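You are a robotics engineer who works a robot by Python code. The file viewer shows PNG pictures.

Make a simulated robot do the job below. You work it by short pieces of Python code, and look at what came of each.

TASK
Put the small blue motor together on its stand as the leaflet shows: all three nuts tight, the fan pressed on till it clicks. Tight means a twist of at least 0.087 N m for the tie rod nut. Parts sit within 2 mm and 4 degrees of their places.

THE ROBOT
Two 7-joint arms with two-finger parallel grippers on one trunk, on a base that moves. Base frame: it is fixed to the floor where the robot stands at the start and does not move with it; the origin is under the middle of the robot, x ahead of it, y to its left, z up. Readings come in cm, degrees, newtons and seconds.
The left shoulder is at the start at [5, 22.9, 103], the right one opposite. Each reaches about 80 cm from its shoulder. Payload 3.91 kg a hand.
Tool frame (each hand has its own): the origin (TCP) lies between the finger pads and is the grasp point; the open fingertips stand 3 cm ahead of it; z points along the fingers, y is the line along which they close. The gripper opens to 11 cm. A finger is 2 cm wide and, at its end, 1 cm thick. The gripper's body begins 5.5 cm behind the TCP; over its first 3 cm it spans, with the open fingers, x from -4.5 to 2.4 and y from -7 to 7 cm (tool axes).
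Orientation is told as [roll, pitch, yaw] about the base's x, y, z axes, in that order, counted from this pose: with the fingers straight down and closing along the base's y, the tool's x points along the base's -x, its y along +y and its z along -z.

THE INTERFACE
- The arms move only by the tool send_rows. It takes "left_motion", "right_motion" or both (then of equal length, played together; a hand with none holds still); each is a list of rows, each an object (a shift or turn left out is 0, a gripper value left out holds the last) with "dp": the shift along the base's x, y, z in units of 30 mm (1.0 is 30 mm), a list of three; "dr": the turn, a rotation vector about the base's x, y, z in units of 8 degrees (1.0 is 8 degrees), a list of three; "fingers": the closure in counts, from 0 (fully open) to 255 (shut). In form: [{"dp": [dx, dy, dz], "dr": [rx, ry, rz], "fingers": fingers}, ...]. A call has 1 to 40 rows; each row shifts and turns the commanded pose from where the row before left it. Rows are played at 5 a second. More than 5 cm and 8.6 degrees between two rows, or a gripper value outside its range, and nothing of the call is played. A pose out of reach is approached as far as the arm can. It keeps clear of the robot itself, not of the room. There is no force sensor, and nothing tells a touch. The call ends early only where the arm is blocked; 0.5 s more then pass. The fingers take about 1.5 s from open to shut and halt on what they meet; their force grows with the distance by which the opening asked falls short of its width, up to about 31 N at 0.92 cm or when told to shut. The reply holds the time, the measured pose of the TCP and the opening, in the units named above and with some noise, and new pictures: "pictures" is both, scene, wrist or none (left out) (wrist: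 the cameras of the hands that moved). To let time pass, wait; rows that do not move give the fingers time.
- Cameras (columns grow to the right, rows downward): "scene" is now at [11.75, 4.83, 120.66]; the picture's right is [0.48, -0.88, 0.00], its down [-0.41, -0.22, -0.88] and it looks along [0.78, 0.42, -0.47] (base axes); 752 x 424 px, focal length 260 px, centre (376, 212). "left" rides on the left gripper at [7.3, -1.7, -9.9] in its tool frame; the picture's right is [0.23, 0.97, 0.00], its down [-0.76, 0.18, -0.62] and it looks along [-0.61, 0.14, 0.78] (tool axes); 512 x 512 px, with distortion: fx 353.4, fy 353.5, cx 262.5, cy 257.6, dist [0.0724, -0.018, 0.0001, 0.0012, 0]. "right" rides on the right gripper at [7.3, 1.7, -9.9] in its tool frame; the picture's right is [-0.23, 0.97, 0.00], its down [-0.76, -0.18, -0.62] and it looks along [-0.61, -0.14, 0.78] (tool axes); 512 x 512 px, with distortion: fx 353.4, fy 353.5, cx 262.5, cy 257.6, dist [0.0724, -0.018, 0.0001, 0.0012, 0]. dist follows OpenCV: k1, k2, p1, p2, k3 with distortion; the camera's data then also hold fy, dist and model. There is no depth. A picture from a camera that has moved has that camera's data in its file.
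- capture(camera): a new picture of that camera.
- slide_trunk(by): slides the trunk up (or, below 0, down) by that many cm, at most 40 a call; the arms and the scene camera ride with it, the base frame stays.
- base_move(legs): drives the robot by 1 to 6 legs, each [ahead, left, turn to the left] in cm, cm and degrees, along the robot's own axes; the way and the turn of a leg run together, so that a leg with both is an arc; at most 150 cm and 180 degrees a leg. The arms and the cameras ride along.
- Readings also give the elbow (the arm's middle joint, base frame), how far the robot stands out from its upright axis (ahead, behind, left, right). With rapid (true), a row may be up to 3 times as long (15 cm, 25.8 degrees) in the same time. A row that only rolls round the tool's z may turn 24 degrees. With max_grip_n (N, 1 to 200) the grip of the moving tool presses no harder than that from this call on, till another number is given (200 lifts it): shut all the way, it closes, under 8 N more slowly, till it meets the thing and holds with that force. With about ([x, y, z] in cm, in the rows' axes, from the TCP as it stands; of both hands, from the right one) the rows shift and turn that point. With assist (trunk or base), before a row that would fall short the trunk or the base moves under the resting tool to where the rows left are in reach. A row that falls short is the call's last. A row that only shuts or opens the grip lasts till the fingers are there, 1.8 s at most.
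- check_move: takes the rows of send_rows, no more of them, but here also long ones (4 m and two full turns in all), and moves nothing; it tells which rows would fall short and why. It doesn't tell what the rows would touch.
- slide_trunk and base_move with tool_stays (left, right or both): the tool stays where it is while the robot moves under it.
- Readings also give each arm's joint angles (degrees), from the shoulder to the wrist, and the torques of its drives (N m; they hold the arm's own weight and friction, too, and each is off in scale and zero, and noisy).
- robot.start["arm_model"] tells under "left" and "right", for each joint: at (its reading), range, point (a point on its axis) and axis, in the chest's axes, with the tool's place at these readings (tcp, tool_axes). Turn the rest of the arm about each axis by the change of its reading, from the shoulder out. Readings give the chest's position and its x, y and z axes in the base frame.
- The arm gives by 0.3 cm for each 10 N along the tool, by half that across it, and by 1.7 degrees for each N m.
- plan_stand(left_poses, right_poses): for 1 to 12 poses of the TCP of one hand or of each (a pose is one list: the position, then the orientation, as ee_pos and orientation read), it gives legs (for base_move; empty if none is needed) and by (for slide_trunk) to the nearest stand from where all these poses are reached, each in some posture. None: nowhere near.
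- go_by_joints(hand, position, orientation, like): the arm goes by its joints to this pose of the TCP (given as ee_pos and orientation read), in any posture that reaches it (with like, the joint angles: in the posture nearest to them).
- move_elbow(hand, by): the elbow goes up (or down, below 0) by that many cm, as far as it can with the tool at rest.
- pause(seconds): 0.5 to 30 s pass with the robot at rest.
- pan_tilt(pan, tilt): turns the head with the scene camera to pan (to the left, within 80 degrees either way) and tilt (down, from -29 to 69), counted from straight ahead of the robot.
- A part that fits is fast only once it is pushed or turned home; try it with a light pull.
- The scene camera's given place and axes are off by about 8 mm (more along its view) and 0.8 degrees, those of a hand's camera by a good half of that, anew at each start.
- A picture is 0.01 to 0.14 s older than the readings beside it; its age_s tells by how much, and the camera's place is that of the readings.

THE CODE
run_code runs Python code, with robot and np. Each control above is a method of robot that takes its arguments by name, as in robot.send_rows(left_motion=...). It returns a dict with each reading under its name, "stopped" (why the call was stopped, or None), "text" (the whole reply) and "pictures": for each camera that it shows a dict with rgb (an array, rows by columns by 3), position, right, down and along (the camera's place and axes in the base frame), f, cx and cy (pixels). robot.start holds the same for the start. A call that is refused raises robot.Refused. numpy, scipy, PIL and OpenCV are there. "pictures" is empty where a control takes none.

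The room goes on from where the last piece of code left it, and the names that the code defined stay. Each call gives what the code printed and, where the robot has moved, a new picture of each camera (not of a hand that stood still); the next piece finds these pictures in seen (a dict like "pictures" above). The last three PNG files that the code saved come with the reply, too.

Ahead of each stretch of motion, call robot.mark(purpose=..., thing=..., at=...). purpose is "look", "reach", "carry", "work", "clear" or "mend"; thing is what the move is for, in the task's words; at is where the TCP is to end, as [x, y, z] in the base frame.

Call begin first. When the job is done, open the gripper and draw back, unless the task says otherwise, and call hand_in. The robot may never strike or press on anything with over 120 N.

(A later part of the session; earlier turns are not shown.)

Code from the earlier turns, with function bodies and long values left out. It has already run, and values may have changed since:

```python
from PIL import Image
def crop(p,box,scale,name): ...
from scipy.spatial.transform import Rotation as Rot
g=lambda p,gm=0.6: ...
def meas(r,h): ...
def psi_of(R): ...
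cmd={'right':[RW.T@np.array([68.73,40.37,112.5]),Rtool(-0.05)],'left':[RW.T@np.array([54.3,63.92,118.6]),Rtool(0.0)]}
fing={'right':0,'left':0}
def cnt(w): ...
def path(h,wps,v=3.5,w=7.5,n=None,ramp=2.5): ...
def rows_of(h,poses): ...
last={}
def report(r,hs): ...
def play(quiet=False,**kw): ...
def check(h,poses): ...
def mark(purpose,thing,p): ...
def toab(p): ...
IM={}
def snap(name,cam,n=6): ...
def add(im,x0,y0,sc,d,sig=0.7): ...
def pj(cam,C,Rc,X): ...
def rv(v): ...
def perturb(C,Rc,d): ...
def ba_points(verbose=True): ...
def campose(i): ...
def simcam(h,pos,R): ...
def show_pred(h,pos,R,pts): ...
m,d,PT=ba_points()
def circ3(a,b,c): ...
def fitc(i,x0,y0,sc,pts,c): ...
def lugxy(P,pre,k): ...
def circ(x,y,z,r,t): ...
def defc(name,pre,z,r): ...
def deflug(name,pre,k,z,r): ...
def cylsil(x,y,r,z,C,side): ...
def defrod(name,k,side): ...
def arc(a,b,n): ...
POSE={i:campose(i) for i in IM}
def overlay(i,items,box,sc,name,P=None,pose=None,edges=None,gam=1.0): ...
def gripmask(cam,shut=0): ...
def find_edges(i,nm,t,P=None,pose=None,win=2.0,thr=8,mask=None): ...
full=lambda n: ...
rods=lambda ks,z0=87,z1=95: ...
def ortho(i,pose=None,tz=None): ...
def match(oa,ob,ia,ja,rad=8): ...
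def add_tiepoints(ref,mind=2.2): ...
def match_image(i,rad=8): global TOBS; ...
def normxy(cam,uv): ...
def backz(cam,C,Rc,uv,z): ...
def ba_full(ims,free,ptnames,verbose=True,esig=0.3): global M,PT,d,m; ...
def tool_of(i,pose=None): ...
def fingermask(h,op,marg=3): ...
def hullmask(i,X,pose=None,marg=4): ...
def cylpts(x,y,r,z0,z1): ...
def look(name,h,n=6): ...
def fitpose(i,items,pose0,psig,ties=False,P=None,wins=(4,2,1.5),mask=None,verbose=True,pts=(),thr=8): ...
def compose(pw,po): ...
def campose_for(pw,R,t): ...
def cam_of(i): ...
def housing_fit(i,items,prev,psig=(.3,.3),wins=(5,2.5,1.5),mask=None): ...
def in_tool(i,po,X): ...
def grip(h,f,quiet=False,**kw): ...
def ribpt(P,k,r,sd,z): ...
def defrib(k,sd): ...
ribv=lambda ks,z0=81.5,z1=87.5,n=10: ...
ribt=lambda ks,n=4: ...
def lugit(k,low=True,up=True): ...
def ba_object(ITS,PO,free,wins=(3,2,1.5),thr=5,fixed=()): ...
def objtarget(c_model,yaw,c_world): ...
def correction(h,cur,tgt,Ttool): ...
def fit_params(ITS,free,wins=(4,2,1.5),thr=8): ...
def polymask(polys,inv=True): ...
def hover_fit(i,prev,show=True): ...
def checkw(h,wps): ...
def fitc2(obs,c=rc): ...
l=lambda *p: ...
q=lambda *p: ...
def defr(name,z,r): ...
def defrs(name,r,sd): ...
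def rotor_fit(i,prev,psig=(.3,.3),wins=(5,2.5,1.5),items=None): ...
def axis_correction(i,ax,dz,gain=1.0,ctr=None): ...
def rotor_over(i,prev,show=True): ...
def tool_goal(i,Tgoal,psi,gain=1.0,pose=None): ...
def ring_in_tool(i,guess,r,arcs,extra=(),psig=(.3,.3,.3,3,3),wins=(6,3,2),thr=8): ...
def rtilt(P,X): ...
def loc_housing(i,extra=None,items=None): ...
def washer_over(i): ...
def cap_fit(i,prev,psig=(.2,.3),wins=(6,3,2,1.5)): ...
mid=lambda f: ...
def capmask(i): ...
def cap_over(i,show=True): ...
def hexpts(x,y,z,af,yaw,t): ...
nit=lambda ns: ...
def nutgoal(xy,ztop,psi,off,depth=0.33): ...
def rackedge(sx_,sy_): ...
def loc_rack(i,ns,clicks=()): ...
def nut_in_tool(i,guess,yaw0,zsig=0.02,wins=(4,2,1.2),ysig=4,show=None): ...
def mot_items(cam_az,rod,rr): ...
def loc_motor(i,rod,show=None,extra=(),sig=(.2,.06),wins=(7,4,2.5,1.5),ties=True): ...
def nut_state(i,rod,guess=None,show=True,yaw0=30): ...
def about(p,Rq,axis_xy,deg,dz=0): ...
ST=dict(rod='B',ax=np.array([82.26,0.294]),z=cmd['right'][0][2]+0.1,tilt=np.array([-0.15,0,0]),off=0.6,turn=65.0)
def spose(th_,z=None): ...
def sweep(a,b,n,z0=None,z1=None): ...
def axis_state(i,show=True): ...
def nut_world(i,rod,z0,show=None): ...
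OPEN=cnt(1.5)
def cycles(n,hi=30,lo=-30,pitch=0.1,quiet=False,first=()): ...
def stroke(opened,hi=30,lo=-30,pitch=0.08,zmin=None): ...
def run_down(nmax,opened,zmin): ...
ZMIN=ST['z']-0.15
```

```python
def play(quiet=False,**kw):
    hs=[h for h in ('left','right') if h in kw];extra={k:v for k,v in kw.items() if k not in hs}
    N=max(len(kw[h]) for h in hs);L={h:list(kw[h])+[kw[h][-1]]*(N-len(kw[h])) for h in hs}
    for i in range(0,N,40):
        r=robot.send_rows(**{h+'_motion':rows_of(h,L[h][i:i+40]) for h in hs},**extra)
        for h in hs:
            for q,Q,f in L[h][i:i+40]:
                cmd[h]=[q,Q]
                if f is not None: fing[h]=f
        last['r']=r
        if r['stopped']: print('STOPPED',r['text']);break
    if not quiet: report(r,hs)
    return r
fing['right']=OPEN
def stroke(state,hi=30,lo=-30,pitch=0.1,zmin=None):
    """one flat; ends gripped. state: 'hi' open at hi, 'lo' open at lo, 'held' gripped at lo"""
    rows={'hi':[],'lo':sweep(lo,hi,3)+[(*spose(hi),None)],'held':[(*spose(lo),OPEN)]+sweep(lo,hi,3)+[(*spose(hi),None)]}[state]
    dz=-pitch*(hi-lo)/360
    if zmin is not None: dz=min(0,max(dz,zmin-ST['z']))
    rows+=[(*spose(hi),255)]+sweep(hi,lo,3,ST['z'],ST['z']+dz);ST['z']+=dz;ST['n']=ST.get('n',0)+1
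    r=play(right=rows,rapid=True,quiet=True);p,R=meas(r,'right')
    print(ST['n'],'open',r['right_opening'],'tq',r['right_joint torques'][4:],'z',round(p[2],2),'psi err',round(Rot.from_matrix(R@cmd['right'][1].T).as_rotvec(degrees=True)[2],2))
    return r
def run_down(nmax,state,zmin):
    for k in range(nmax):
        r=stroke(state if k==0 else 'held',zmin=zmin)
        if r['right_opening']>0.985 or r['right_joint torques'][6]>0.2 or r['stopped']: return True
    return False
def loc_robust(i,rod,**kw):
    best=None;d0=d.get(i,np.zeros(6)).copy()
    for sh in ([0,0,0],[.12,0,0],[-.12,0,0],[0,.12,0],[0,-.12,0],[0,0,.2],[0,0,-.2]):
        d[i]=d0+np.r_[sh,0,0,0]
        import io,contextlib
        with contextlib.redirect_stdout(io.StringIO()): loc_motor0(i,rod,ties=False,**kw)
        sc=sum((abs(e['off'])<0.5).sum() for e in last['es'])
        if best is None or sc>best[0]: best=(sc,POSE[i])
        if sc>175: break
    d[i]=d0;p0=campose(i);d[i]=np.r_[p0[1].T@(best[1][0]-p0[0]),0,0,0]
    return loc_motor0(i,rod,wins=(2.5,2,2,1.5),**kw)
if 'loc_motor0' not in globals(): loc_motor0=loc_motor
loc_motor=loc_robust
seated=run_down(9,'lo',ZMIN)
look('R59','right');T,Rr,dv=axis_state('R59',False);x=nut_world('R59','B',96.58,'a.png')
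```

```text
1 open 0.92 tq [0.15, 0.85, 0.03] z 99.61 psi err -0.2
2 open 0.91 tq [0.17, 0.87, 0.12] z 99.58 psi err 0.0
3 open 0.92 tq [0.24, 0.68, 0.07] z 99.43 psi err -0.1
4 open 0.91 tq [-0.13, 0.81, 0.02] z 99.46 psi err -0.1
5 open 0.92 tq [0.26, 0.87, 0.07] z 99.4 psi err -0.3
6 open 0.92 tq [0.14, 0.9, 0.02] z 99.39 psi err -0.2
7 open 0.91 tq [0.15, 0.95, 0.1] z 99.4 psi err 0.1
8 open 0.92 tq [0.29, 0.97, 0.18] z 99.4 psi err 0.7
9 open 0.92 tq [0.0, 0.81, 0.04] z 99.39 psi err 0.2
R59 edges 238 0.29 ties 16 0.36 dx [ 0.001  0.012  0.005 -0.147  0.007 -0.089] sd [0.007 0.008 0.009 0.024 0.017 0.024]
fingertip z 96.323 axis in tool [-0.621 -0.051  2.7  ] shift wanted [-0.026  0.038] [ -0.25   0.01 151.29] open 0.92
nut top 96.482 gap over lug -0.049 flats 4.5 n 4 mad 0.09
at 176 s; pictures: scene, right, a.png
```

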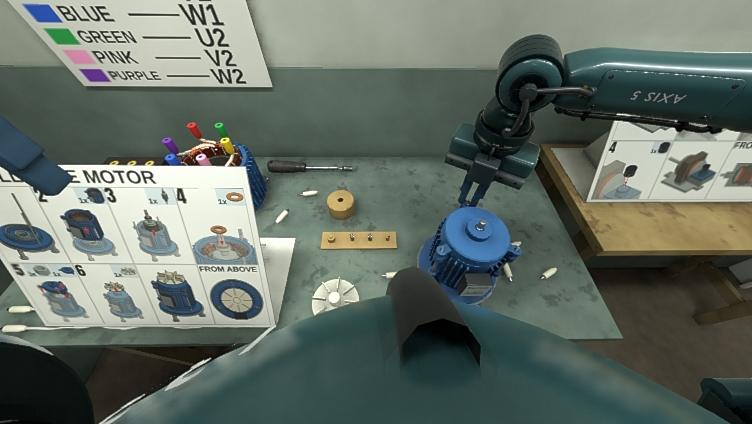

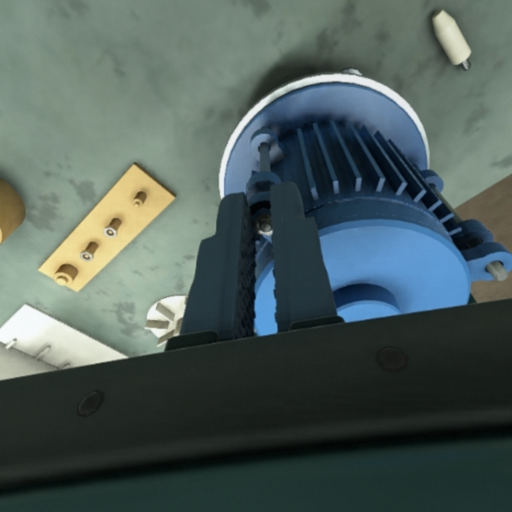

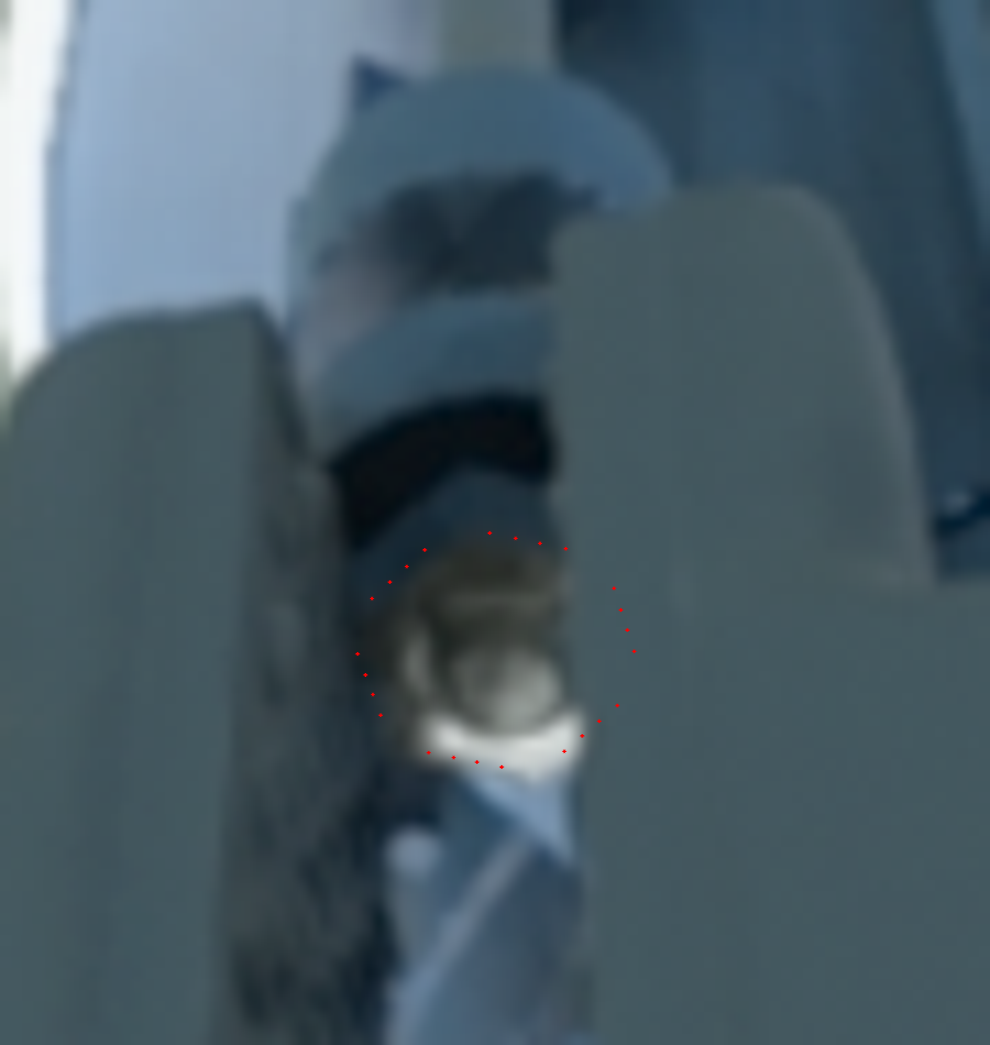

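```python
def feel(state,steps=(15,0,-15,-30),hi=30,lo=-30,dz=0.0,stop=True):
    ST['z']+=dz
    rows={'hi':[],'lo':sweep(lo,hi,3)+[(*spose(hi),None)],'held':[(cmd['right'][0],cmd['right'][1],OPEN)]+sweep(lo,hi,3)+[(*spose(hi),None)]}[state]
    rows+=[(*spose(hi),255)];a=hi
    for b in steps:
        r=play(right=rows+sweep(a,b,max(1,int(np.ceil((a-b)/8)))),rapid=True,quiet=True);rows=[];a=b;ST['th']=b;p,R=meas(r,'right')
        print(' th',b,'open',r['right_opening'],'tq',r['right_joint torques'][4:],'z',round(p[2],2),'psi err',round(Rot.from_matrix(R@cmd['right'][1].T).as_rotvec(degrees=True)[2],2))
        if stop and (r['right_opening']>0.975 or r['right_joint torques'][6]>0.24): return True
    return False
ST['ax']=ST['ax']+[-0.01,0.03]
hit=feel('held',dz=-0.08)
print(hit)
look('R60','right');T,Rr,dv=axis_state('R60',True)
```

```text
th 15 open 0.91 tq [0.24, 0.35, 0.07] z 99.35 psi err 0.5
 th 0 open 0.91 tq [0.15, 0.34, 0.2] z 99.46 psi err 0.6
 th -15 open 0.92 tq [0.02, 0.4, 0.06] z 99.5 psi err 0.6
 th -30 open 0.92 tq [0.51, 0.68, 0.19] z 99.46 psi err 0.5
False
R60 edges 154 0.67 ties 0  dx [ 0.002  0.01   0.003  0.185 -0.029 -0.324] sd [0.015 0.015 0.017 0.044 0.044 0.058]
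fingertip z 96.272 axis in tool [ 0.061 -0.117  2.701] shift wanted [ 0.606 -0.225] [ -0.27   0.39 151.81] open 0.92
at 180 s; pictures: scene, a.png
```

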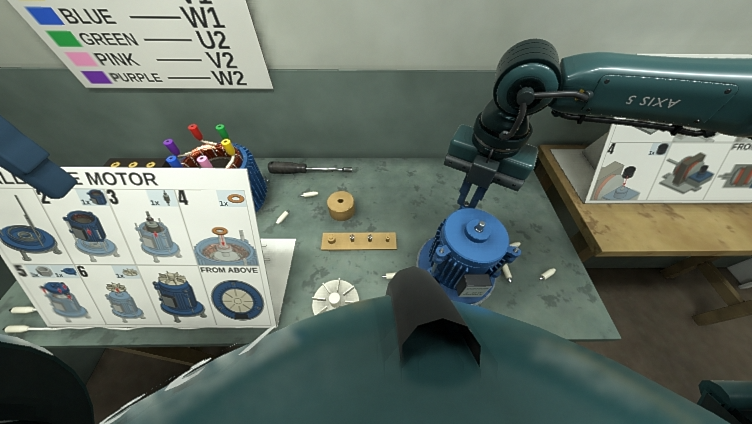

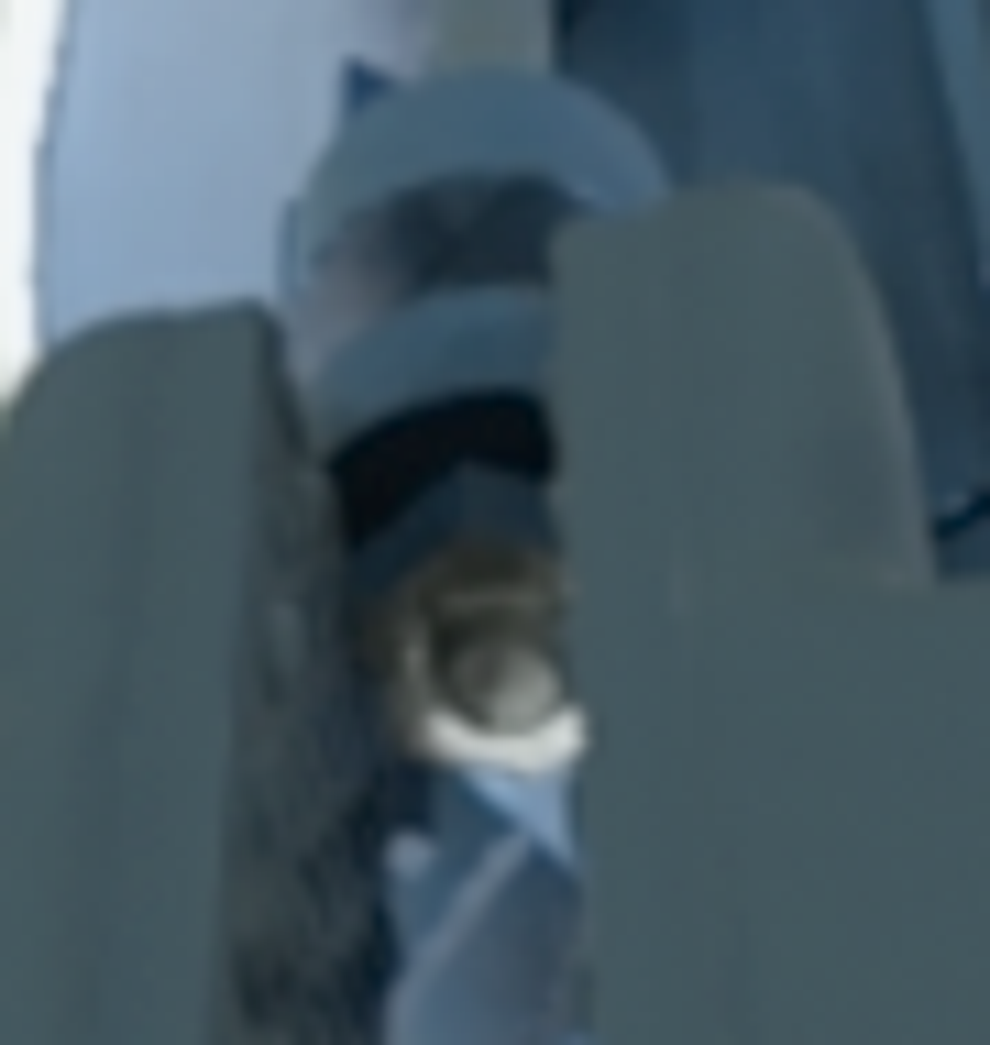

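```python
for k in range(4):
    print('stroke',k)
    hit=feel('held',steps=(10,-10,-30))
    if hit: break
print(hit)
look('R61','right');crop(g(IM['R61'],0.7),(220,165,310,260),11,'a.png')
```

```text
stroke 0
 th 10 open 0.92 tq [0.13, -0.14, 0.05] z 99.39 psi err 0.6
 th -10 open 0.92 tq [0.35, 0.45, 0.13] z 99.26 psi err 0.4
 th -30 open 0.92 tq [0.33, 0.43, 0.12] z 99.42 psi err 0.7
stroke 1
 th 10 open 0.92 tq [0.27, -0.03, 0.15] z 99.39 psi err 0.6
 th -10 open 0.92 tq [-0.05, 0.24, 0.17] z 99.49 psi err 0.4
 th -30 open 0.92 tq [0.28, 0.56, 0.19] z 99.42 psi err 0.7
stroke 2
 th 10 open 0.91 tq [0.25, -0.01, 0.07] z 99.39 psi err 0.8
 th -10 open 0.92 tq [0.34, 0.36, 0.1] z 99.35 psi err 0.2
 th -30 open 0.92 tq [0.38, 0.59, 0.2] z 99.42 psi err 0.4
stroke 3
 th 10 open 0.91 tq [1.6, 1.49, 0.17] z 99.35 psi err 0.4
 th -10 open 0.91 tq [2.06, 1.07, 0.08] z 99.3 psi err 0.4
 th -30 open 0.91 tq [2.08, 0.63, 0.14] z 99.43 psi err 0.6
False
at 199 s; pictures: scene, right, a.png
```

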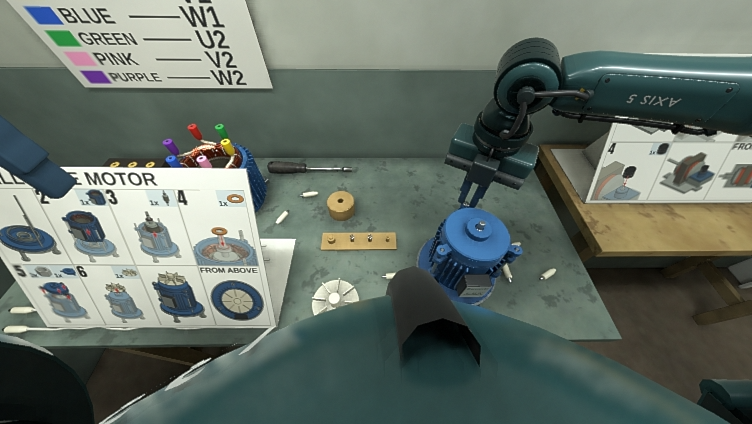

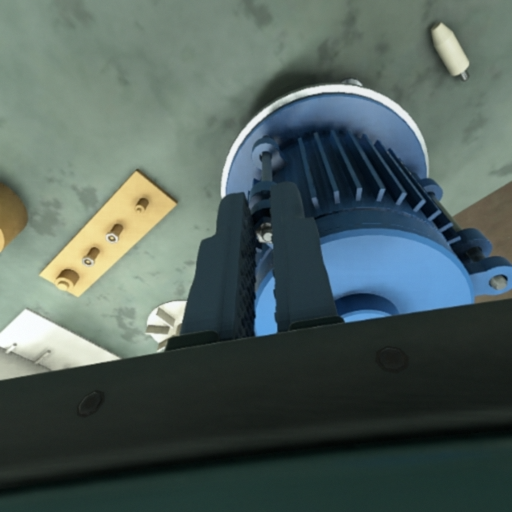

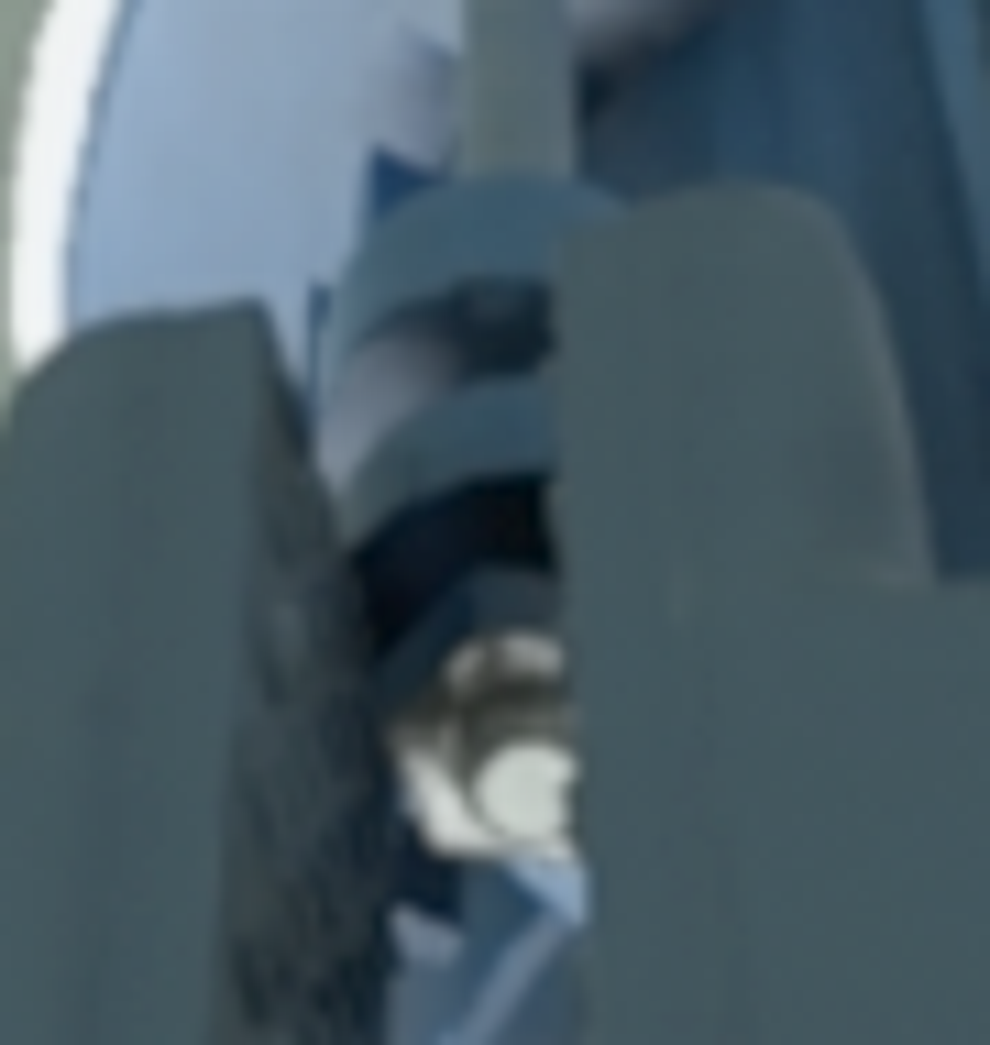

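```python
print(last['r']['text']);report(last['r'],['right'])
for i in ('R52','R57','R58','R59','R60','R61'):
    T,Rr=tool_of(i,perturb(*perturb(IM[i]['position'],IM[i]['Rc'],np.zeros(6)),m['right']));print(i,'by camera reading',T,psi_of(Rr),'cmd',IM[i]['cmd'][0],'tcp',IM[i]['tcp'][0])
a=[np.array(Image.fromarray(IM[i]['rgb']).crop((20,0,512,340)).resize((738,510),Image.BICUBIC)) for i in ('R58','R59','R60','R61')]
Image.fromarray(np.concatenate([np.concatenate(a[:2],1),np.concatenate(a[2:],1)],0)).save('a.png')
```

```text
time: 198.6
left_ee_pos: [51.93, 65.03, 118.93]
left_orientation: [0.0, 0.0, 16.2]
left_opening: 11.0
left_joint angles: [-27.1, 97.6, 68.6, 129.8, -55.7, 115.3, -126.3]
left_joint torques: [4.59, 7.52, 3.97, -2.61, 0.02, 0.0, 0.0]
left_elbow: [29.4, 79.89, 124.05]
right_ee_pos: [79.82, 23.13, 99.43]
right_orientation: [0.0, 0.6, 167.8]
right_opening: 0.91
right_joint angles: [94.9, 43.2, -97.1, 114.7, -89.1, 85.1, 99.6]
right_joint torques: [8.27, -1.39, 4.03, 2.14, 2.08, 0.63, 0.14]
right_elbow: [75.88, -6.87, 120.64]
right joints allow a turn about the tool's z of: [70.0, -270.0]
trunk travel left (down, up): [-41.0, 9.3]
robot x, y, heading: [36.15, 26.01, 16.2]
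stands out: [48.8, 29.5, 59.8, 48.8]
chest position: [36.6, 26.4, 119.18]
chest axes: [[0.9609, 0.2768, -0.001], [-0.2768, 0.9609, -0.0001], [0.0009, 0.0004, 1.0]]
head pan, tilt: [0.0, 54.0]
right ab [83.1  -0.06 99.43] ori [  0.    0.6 151.6] err [ 0.42 -0.03  0.04] [-0.1 -0.5  0.6] open 0.91 
   q [94.9, 43.2, -97.1, 114.7, -89.1, 85.1, 99.6] tq [8.27, -1.39, 4.03, 2.14, 2.08, 0.63, 0.14] elbow [ 71. -28. 121.]
t 198.6 stopped None chest [ 42.5  15.1 119.2]
R52 by camera reading [82.731 -0.041 99.702] [ -0.179   0.029 145.96 ] cmd [82.687 -0.022 99.8  ] tcp [82.585  0.093 99.88 ]
R57 by camera reading [82.736  0.516 99.423] [   0.018    0.054 -148.785] cmd [82.713  0.527 99.65 ] tcp [82.731  0.488 99.55 ]
R58 by camera reading [82.762 -0.069 99.48 ] [ -0.128   0.033 150.906] cmd [82.693 -0.053 99.607] tcp [82.565 -0.047 99.55 ]
R59 by camera reading [82.687  0.062 99.287] [ -0.164   0.142 151.215] cmd [82.693 -0.053 99.47 ] tcp [82.723  0.137 99.39 ]
R60 by camera reading [82.695  0.086 99.382] [ -0.095   0.162 151.57 ] cmd [82.683 -0.023 99.39 ] tcp [82.839  0.144 99.46 ]
R61 by camera reading [83.1   -0.125 99.289] [ -0.107   0.66  151.521] cmd [82.683 -0.023 99.39 ] tcp [83.104 -0.057 99.43 ]
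at 199 s; pictures: a.png
```

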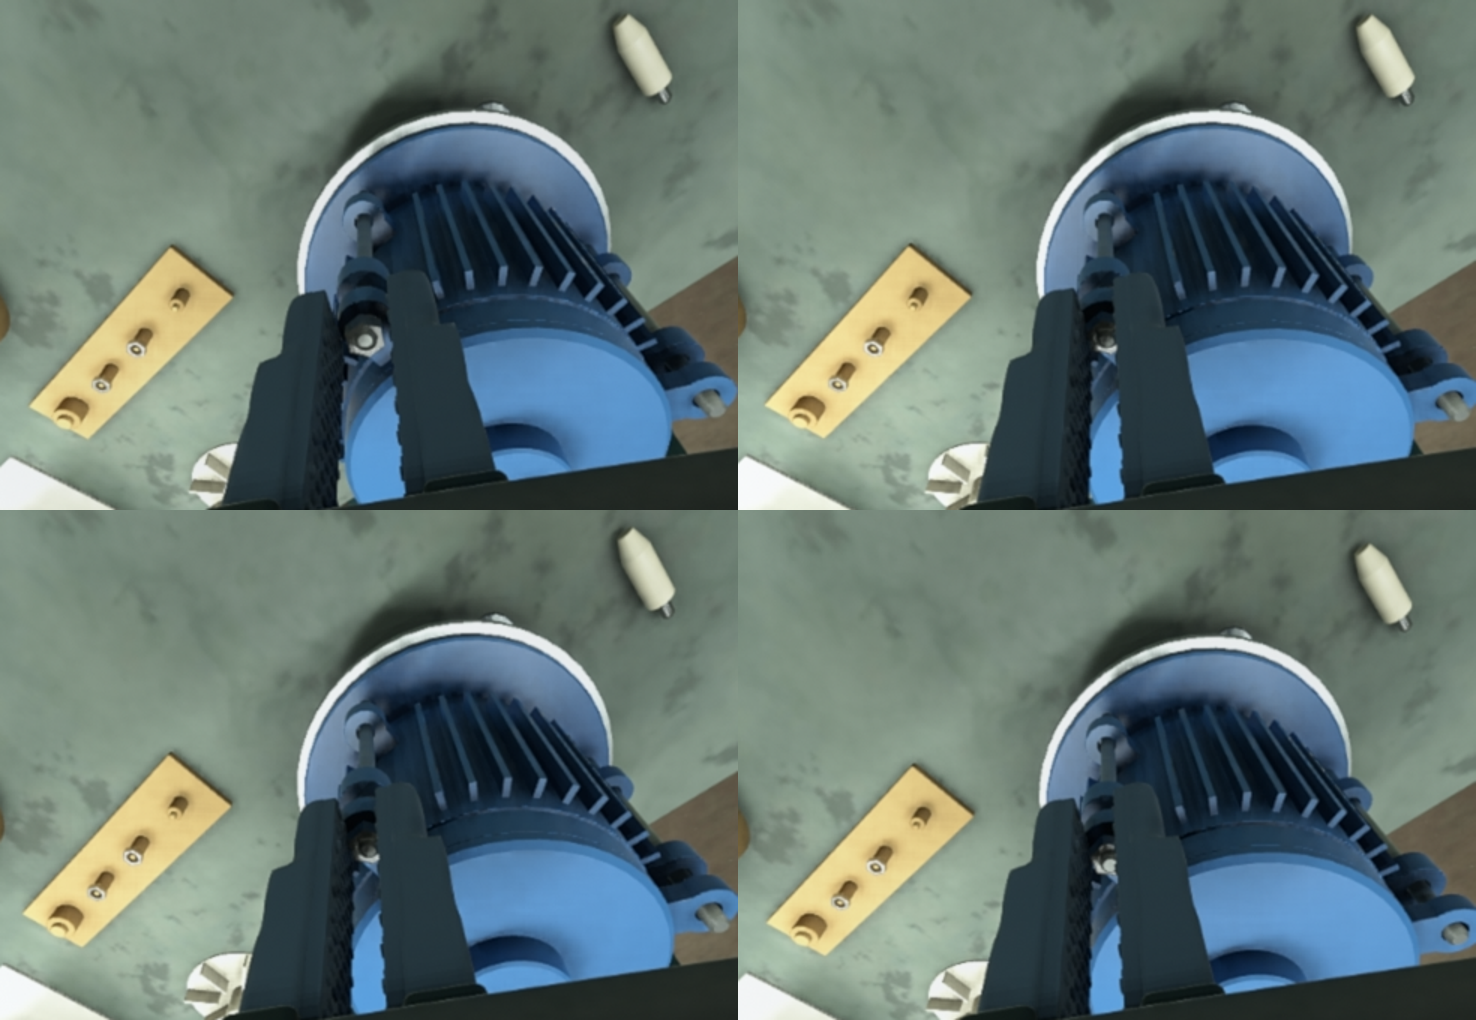

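```python
import inspect
look('R62','right');look('S62','scene')
crop(g(IM['R62'],0.7),(130,20,400,290),4,'a.png')
crop(g(IM['R57'],0.7),(130,20,400,290),4,'b.png')
crop(g(IM['S62'],0.8),(280,150,480,330),5,'c.png')
```

```text
at 199 s; pictures: a.png, b.png, c.png
```

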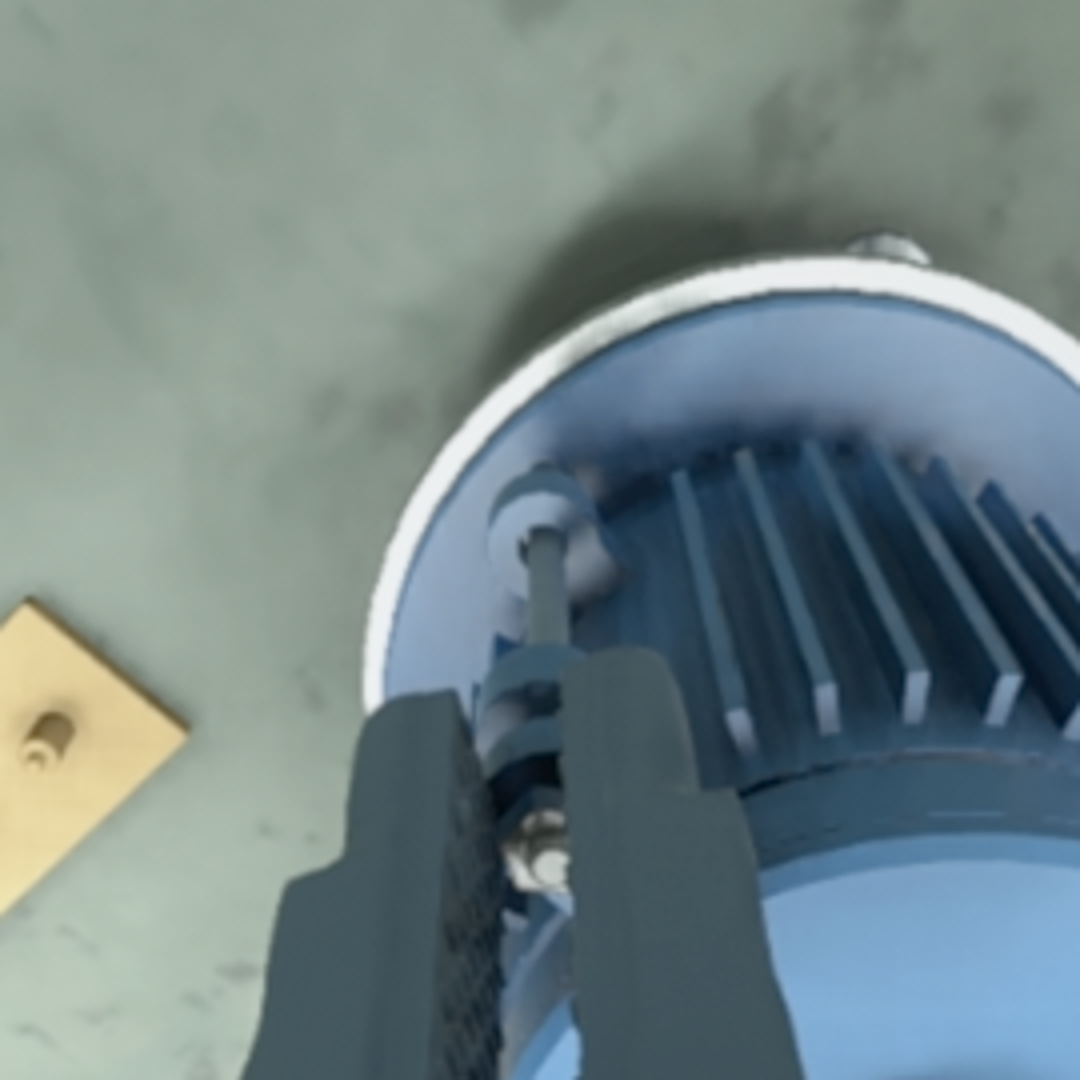

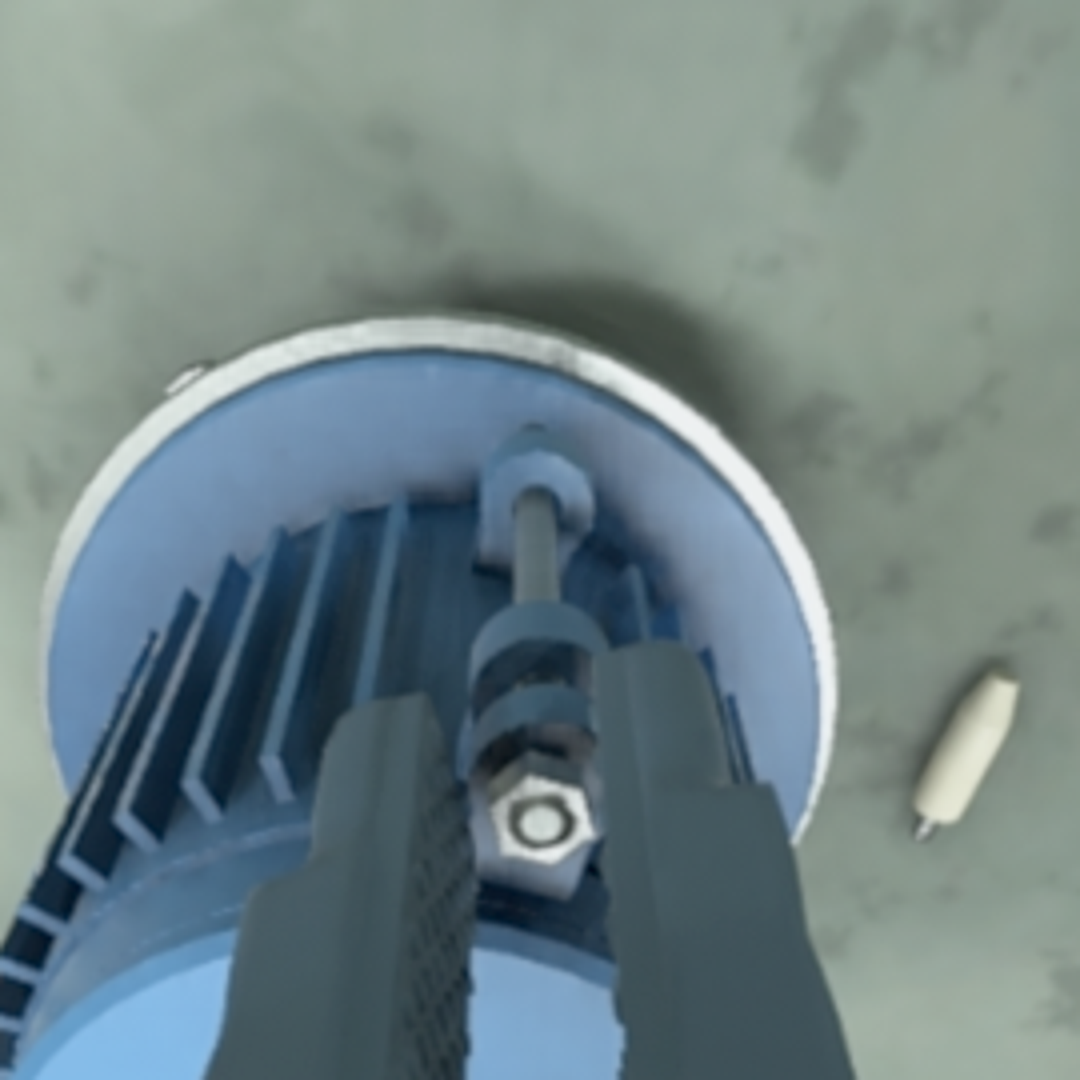

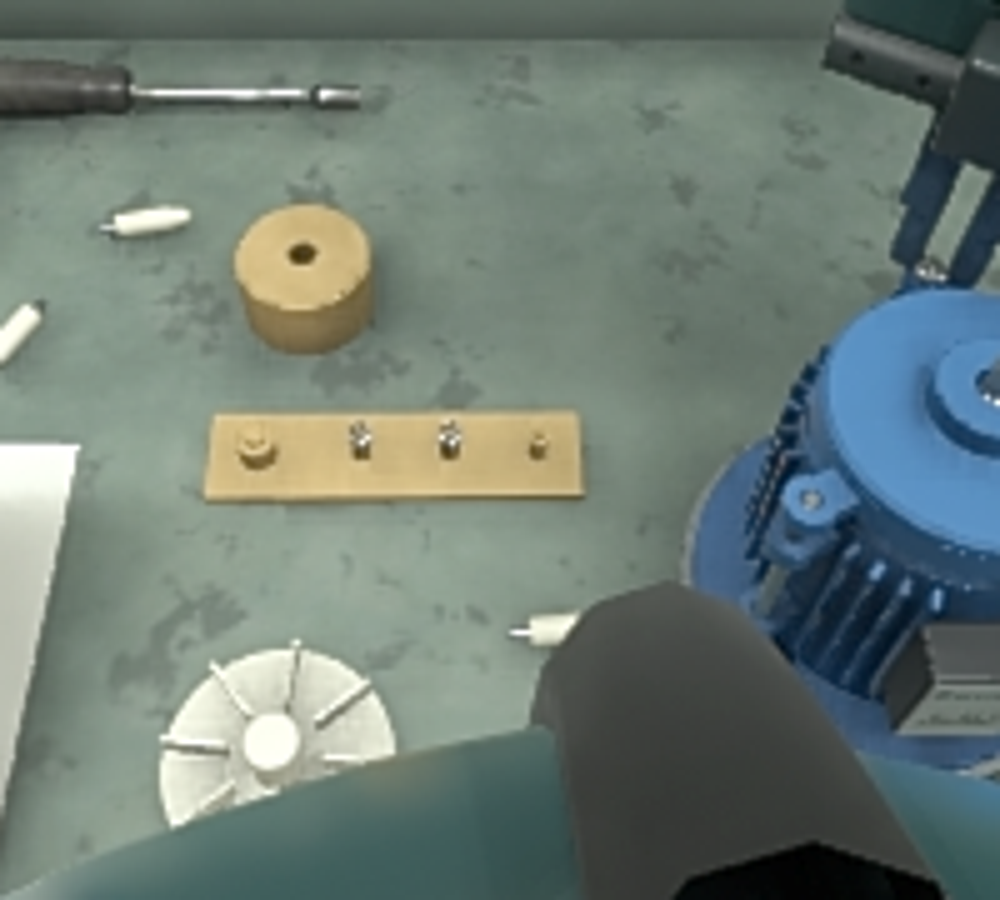

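```python
print([k for k in IM if k[0]=='S'], [k for k in IM if k[0]=='R'][-16:])
ks=[k for k in IM if k[0]=='S']
crop(g(IM['S62'],0.8),(410,170,550,320),7,'a.png')
crop(g(IM[ks[-2]],0.8),(410,170,550,320),7,'b.png')
crop(g(IM['R62'],0.7),(150,150,512,512),3,'c.png')
```

```text
['S3', 'S4', 'S7', 'S0', 'S1', 'S23', 'S62'] ['R47', 'R48', 'R49', 'R50', 'R51', 'R52', 'R53', 'R54', 'R55', 'R56', 'R57', 'R58', 'R59', 'R60', 'R61', 'R62']
at 199 s; pictures: a.png, b.png, c.png
```

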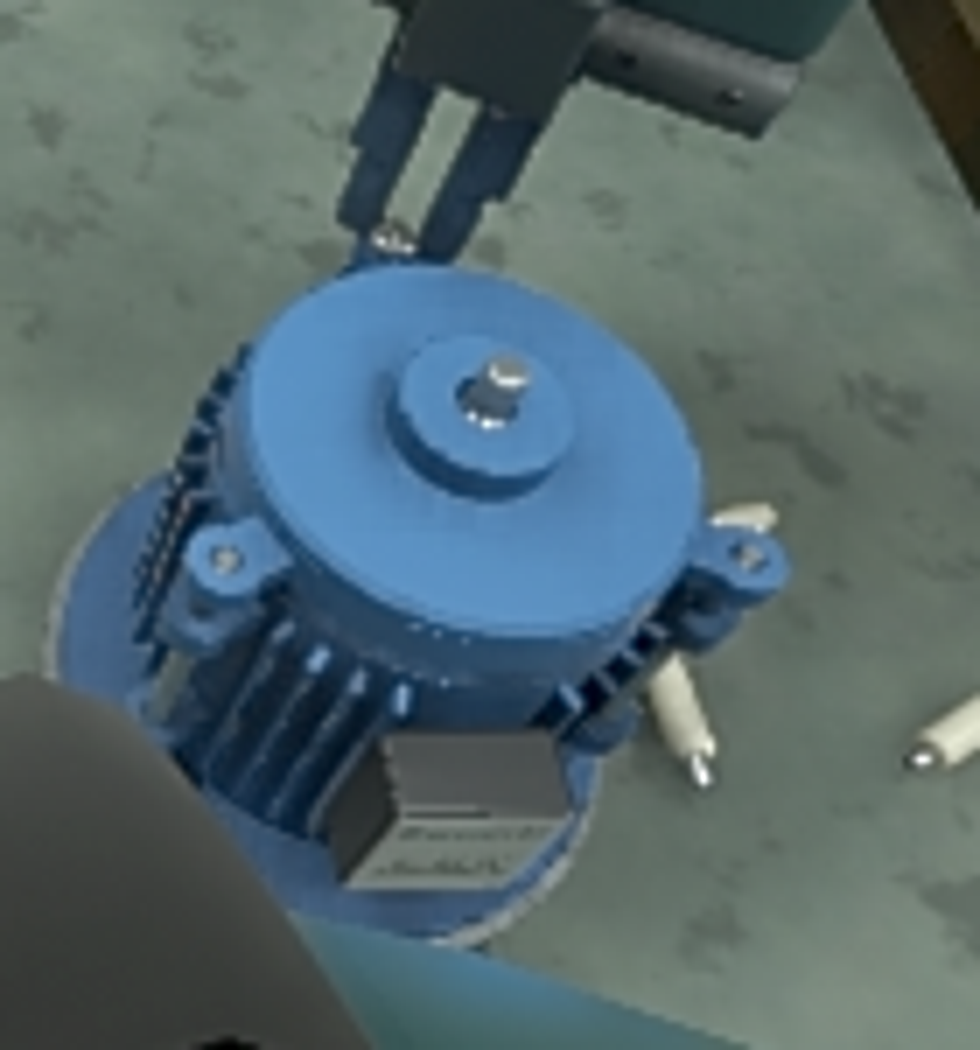

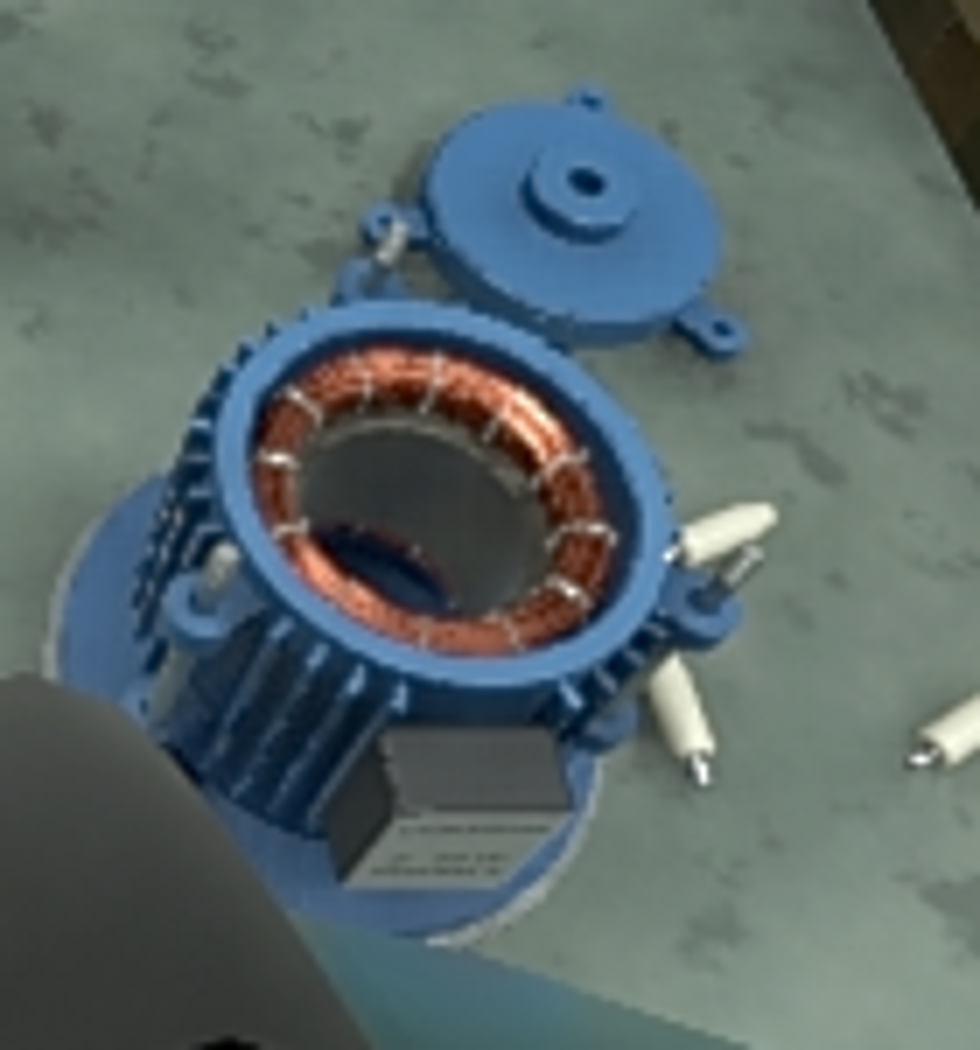

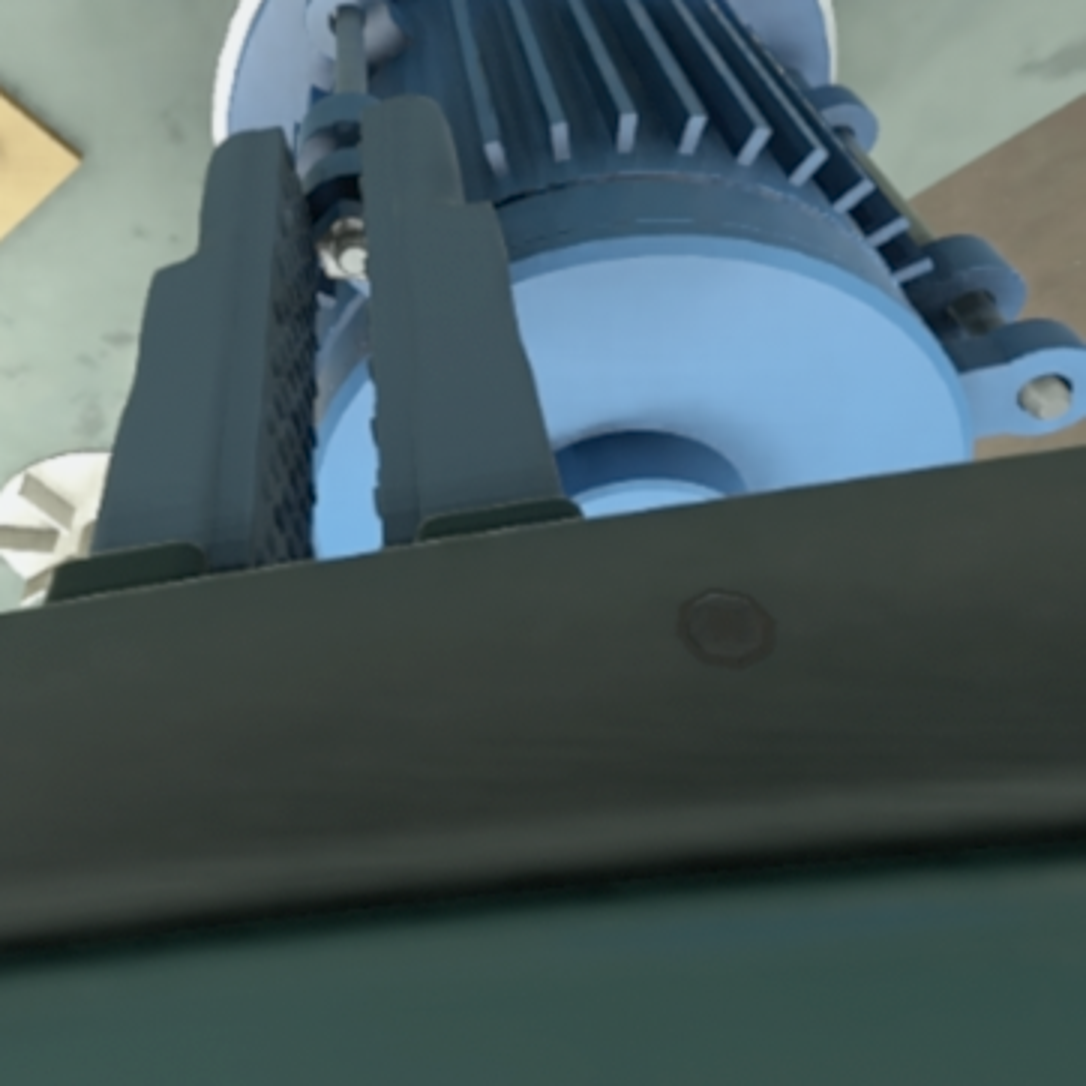

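```python
for i in ['R55','R56','R57','R58','R59','R60','R61','R62']:
    print(i,psi_of(IM[i]['tcp'][1]).round(1),IM[i]['tcp'][0].round(2),IM[i]['open'])
ims=[np.array(Image.fromarray(g(IM[i],0.7)).crop((392,170,512,330)).resize((480,640),Image.BICUBIC)) for i in ['R55','R56','R58','R59','R60','R62']]
Image.fromarray(np.vstack([np.hstack(ims[:3]),np.hstack(ims[3:])])).save('a.png')
```

```text
R55 [   0.     0.2 -131.8] [82.72  0.87 99.74] 1.52
R56 [   0.2    0.1 -148.9] [82.62  0.58 99.52] 1.52
R57 [  -0.1    0.  -148.8] [82.73  0.49 99.55] 1.52
R58 [ -0.2   0.  150.9] [82.57 -0.05 99.55] 1.52
R59 [ -0.2   0.1 151.2] [82.72  0.14 99.39] 0.92
R60 [ -0.1   0.2 151.5] [82.84  0.14 99.46] 0.92
R61 [  0.    0.6 151.6] [83.1  -0.06 99.43] 0.91
R62 [  0.    0.6 151.6] [83.1  -0.06 99.43] 0.91
at 199 s; pictures: a.png
```

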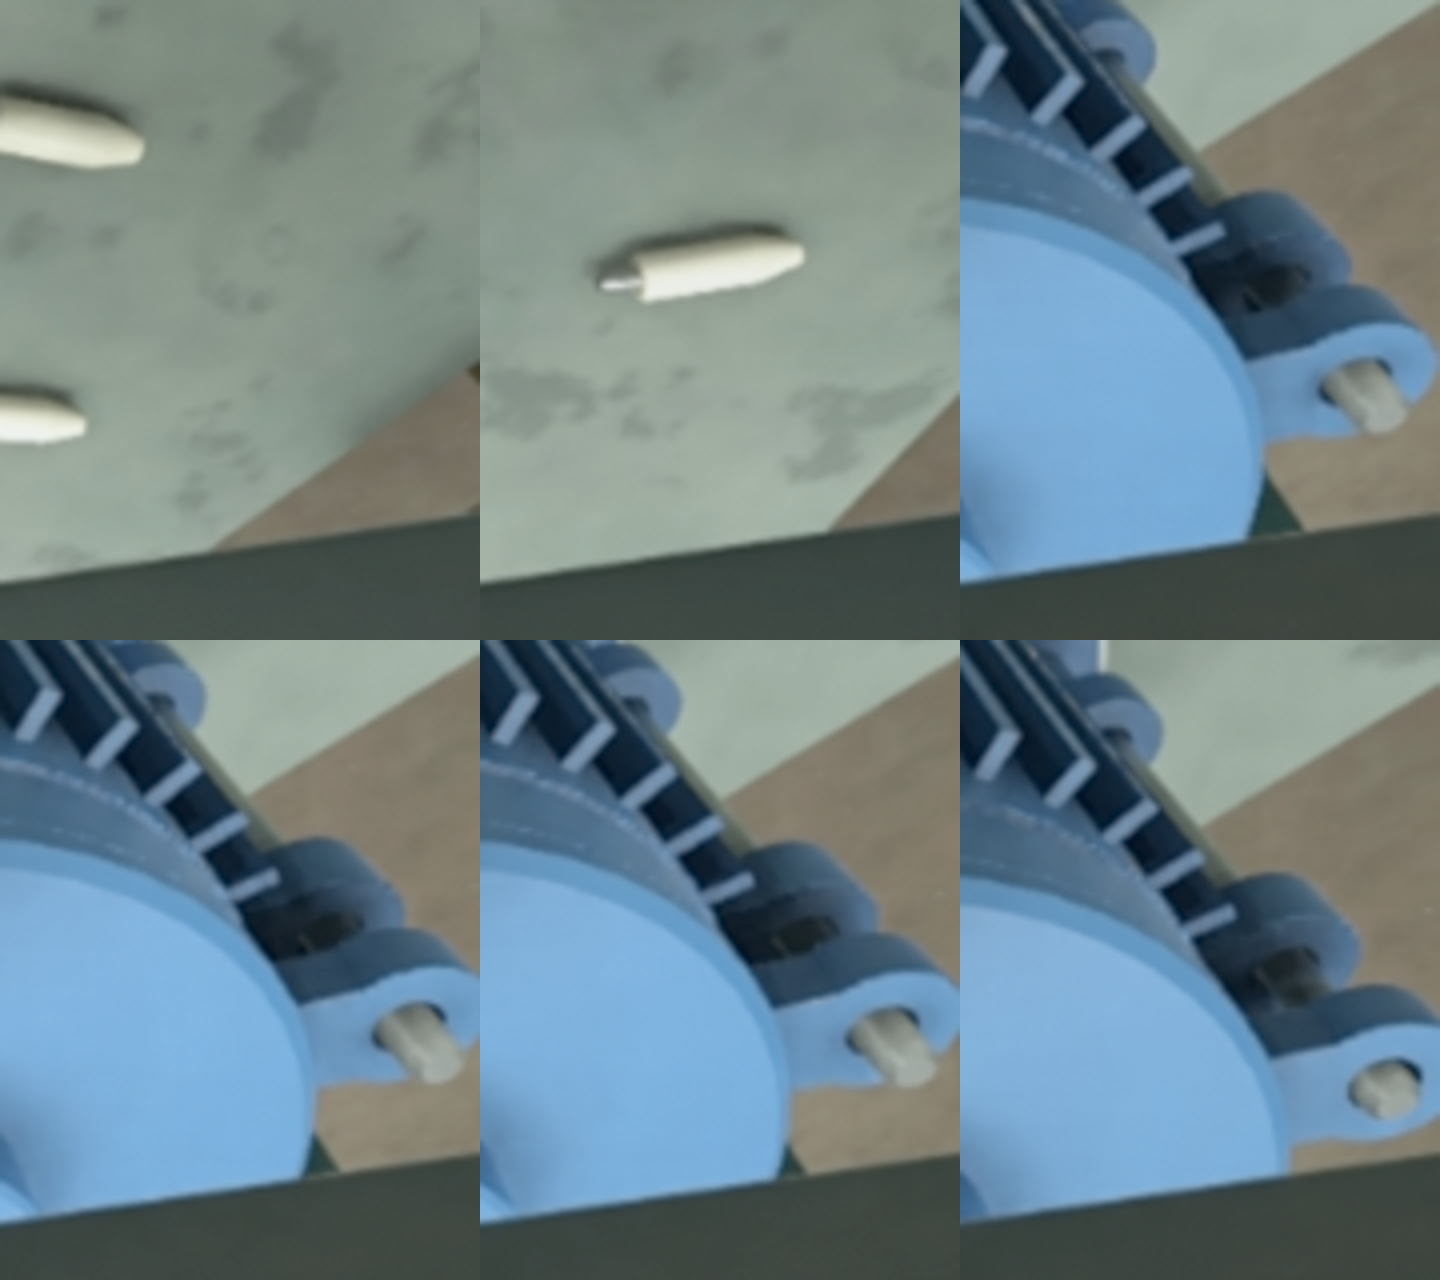

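```python
mark('mend','tie rod nut at the back',cmd['right'][0])
r=play(right=[(cmd['right'][0],cmd['right'][1],OPEN),(cmd['right'][0],cmd['right'][1],None)])
look('R63','right');look('S63','scene')
crop(g(IM['R63'],0.7),(200,150,512,340),4.5,'a.png')
crop(g(IM['R63'],0.7),(220,165,310,260),11,'b.png')
crop(g(IM['S63'],0.8),(410,170,550,320),7,'c.png')
```

```text
right ab [82.63 -0.01 99.42] ori [  0.1   0.3 151.3] err [-0.06  0.01  0.03] [-0.1 -0.2  0.3] open 1.5 
   q [94.8, 43.2, -97.1, 115.0, -88.7, 85.2, 100.2] tq [10.09, -0.7, 4.31, -0.22, 0.51, 0.3, 0.06] elbow [ 71. -28. 121.]
t 199.3 stopped None chest [ 42.4  15.1 119.2]
at 199 s; pictures: scene, right, a.png, b.png, c.png
```

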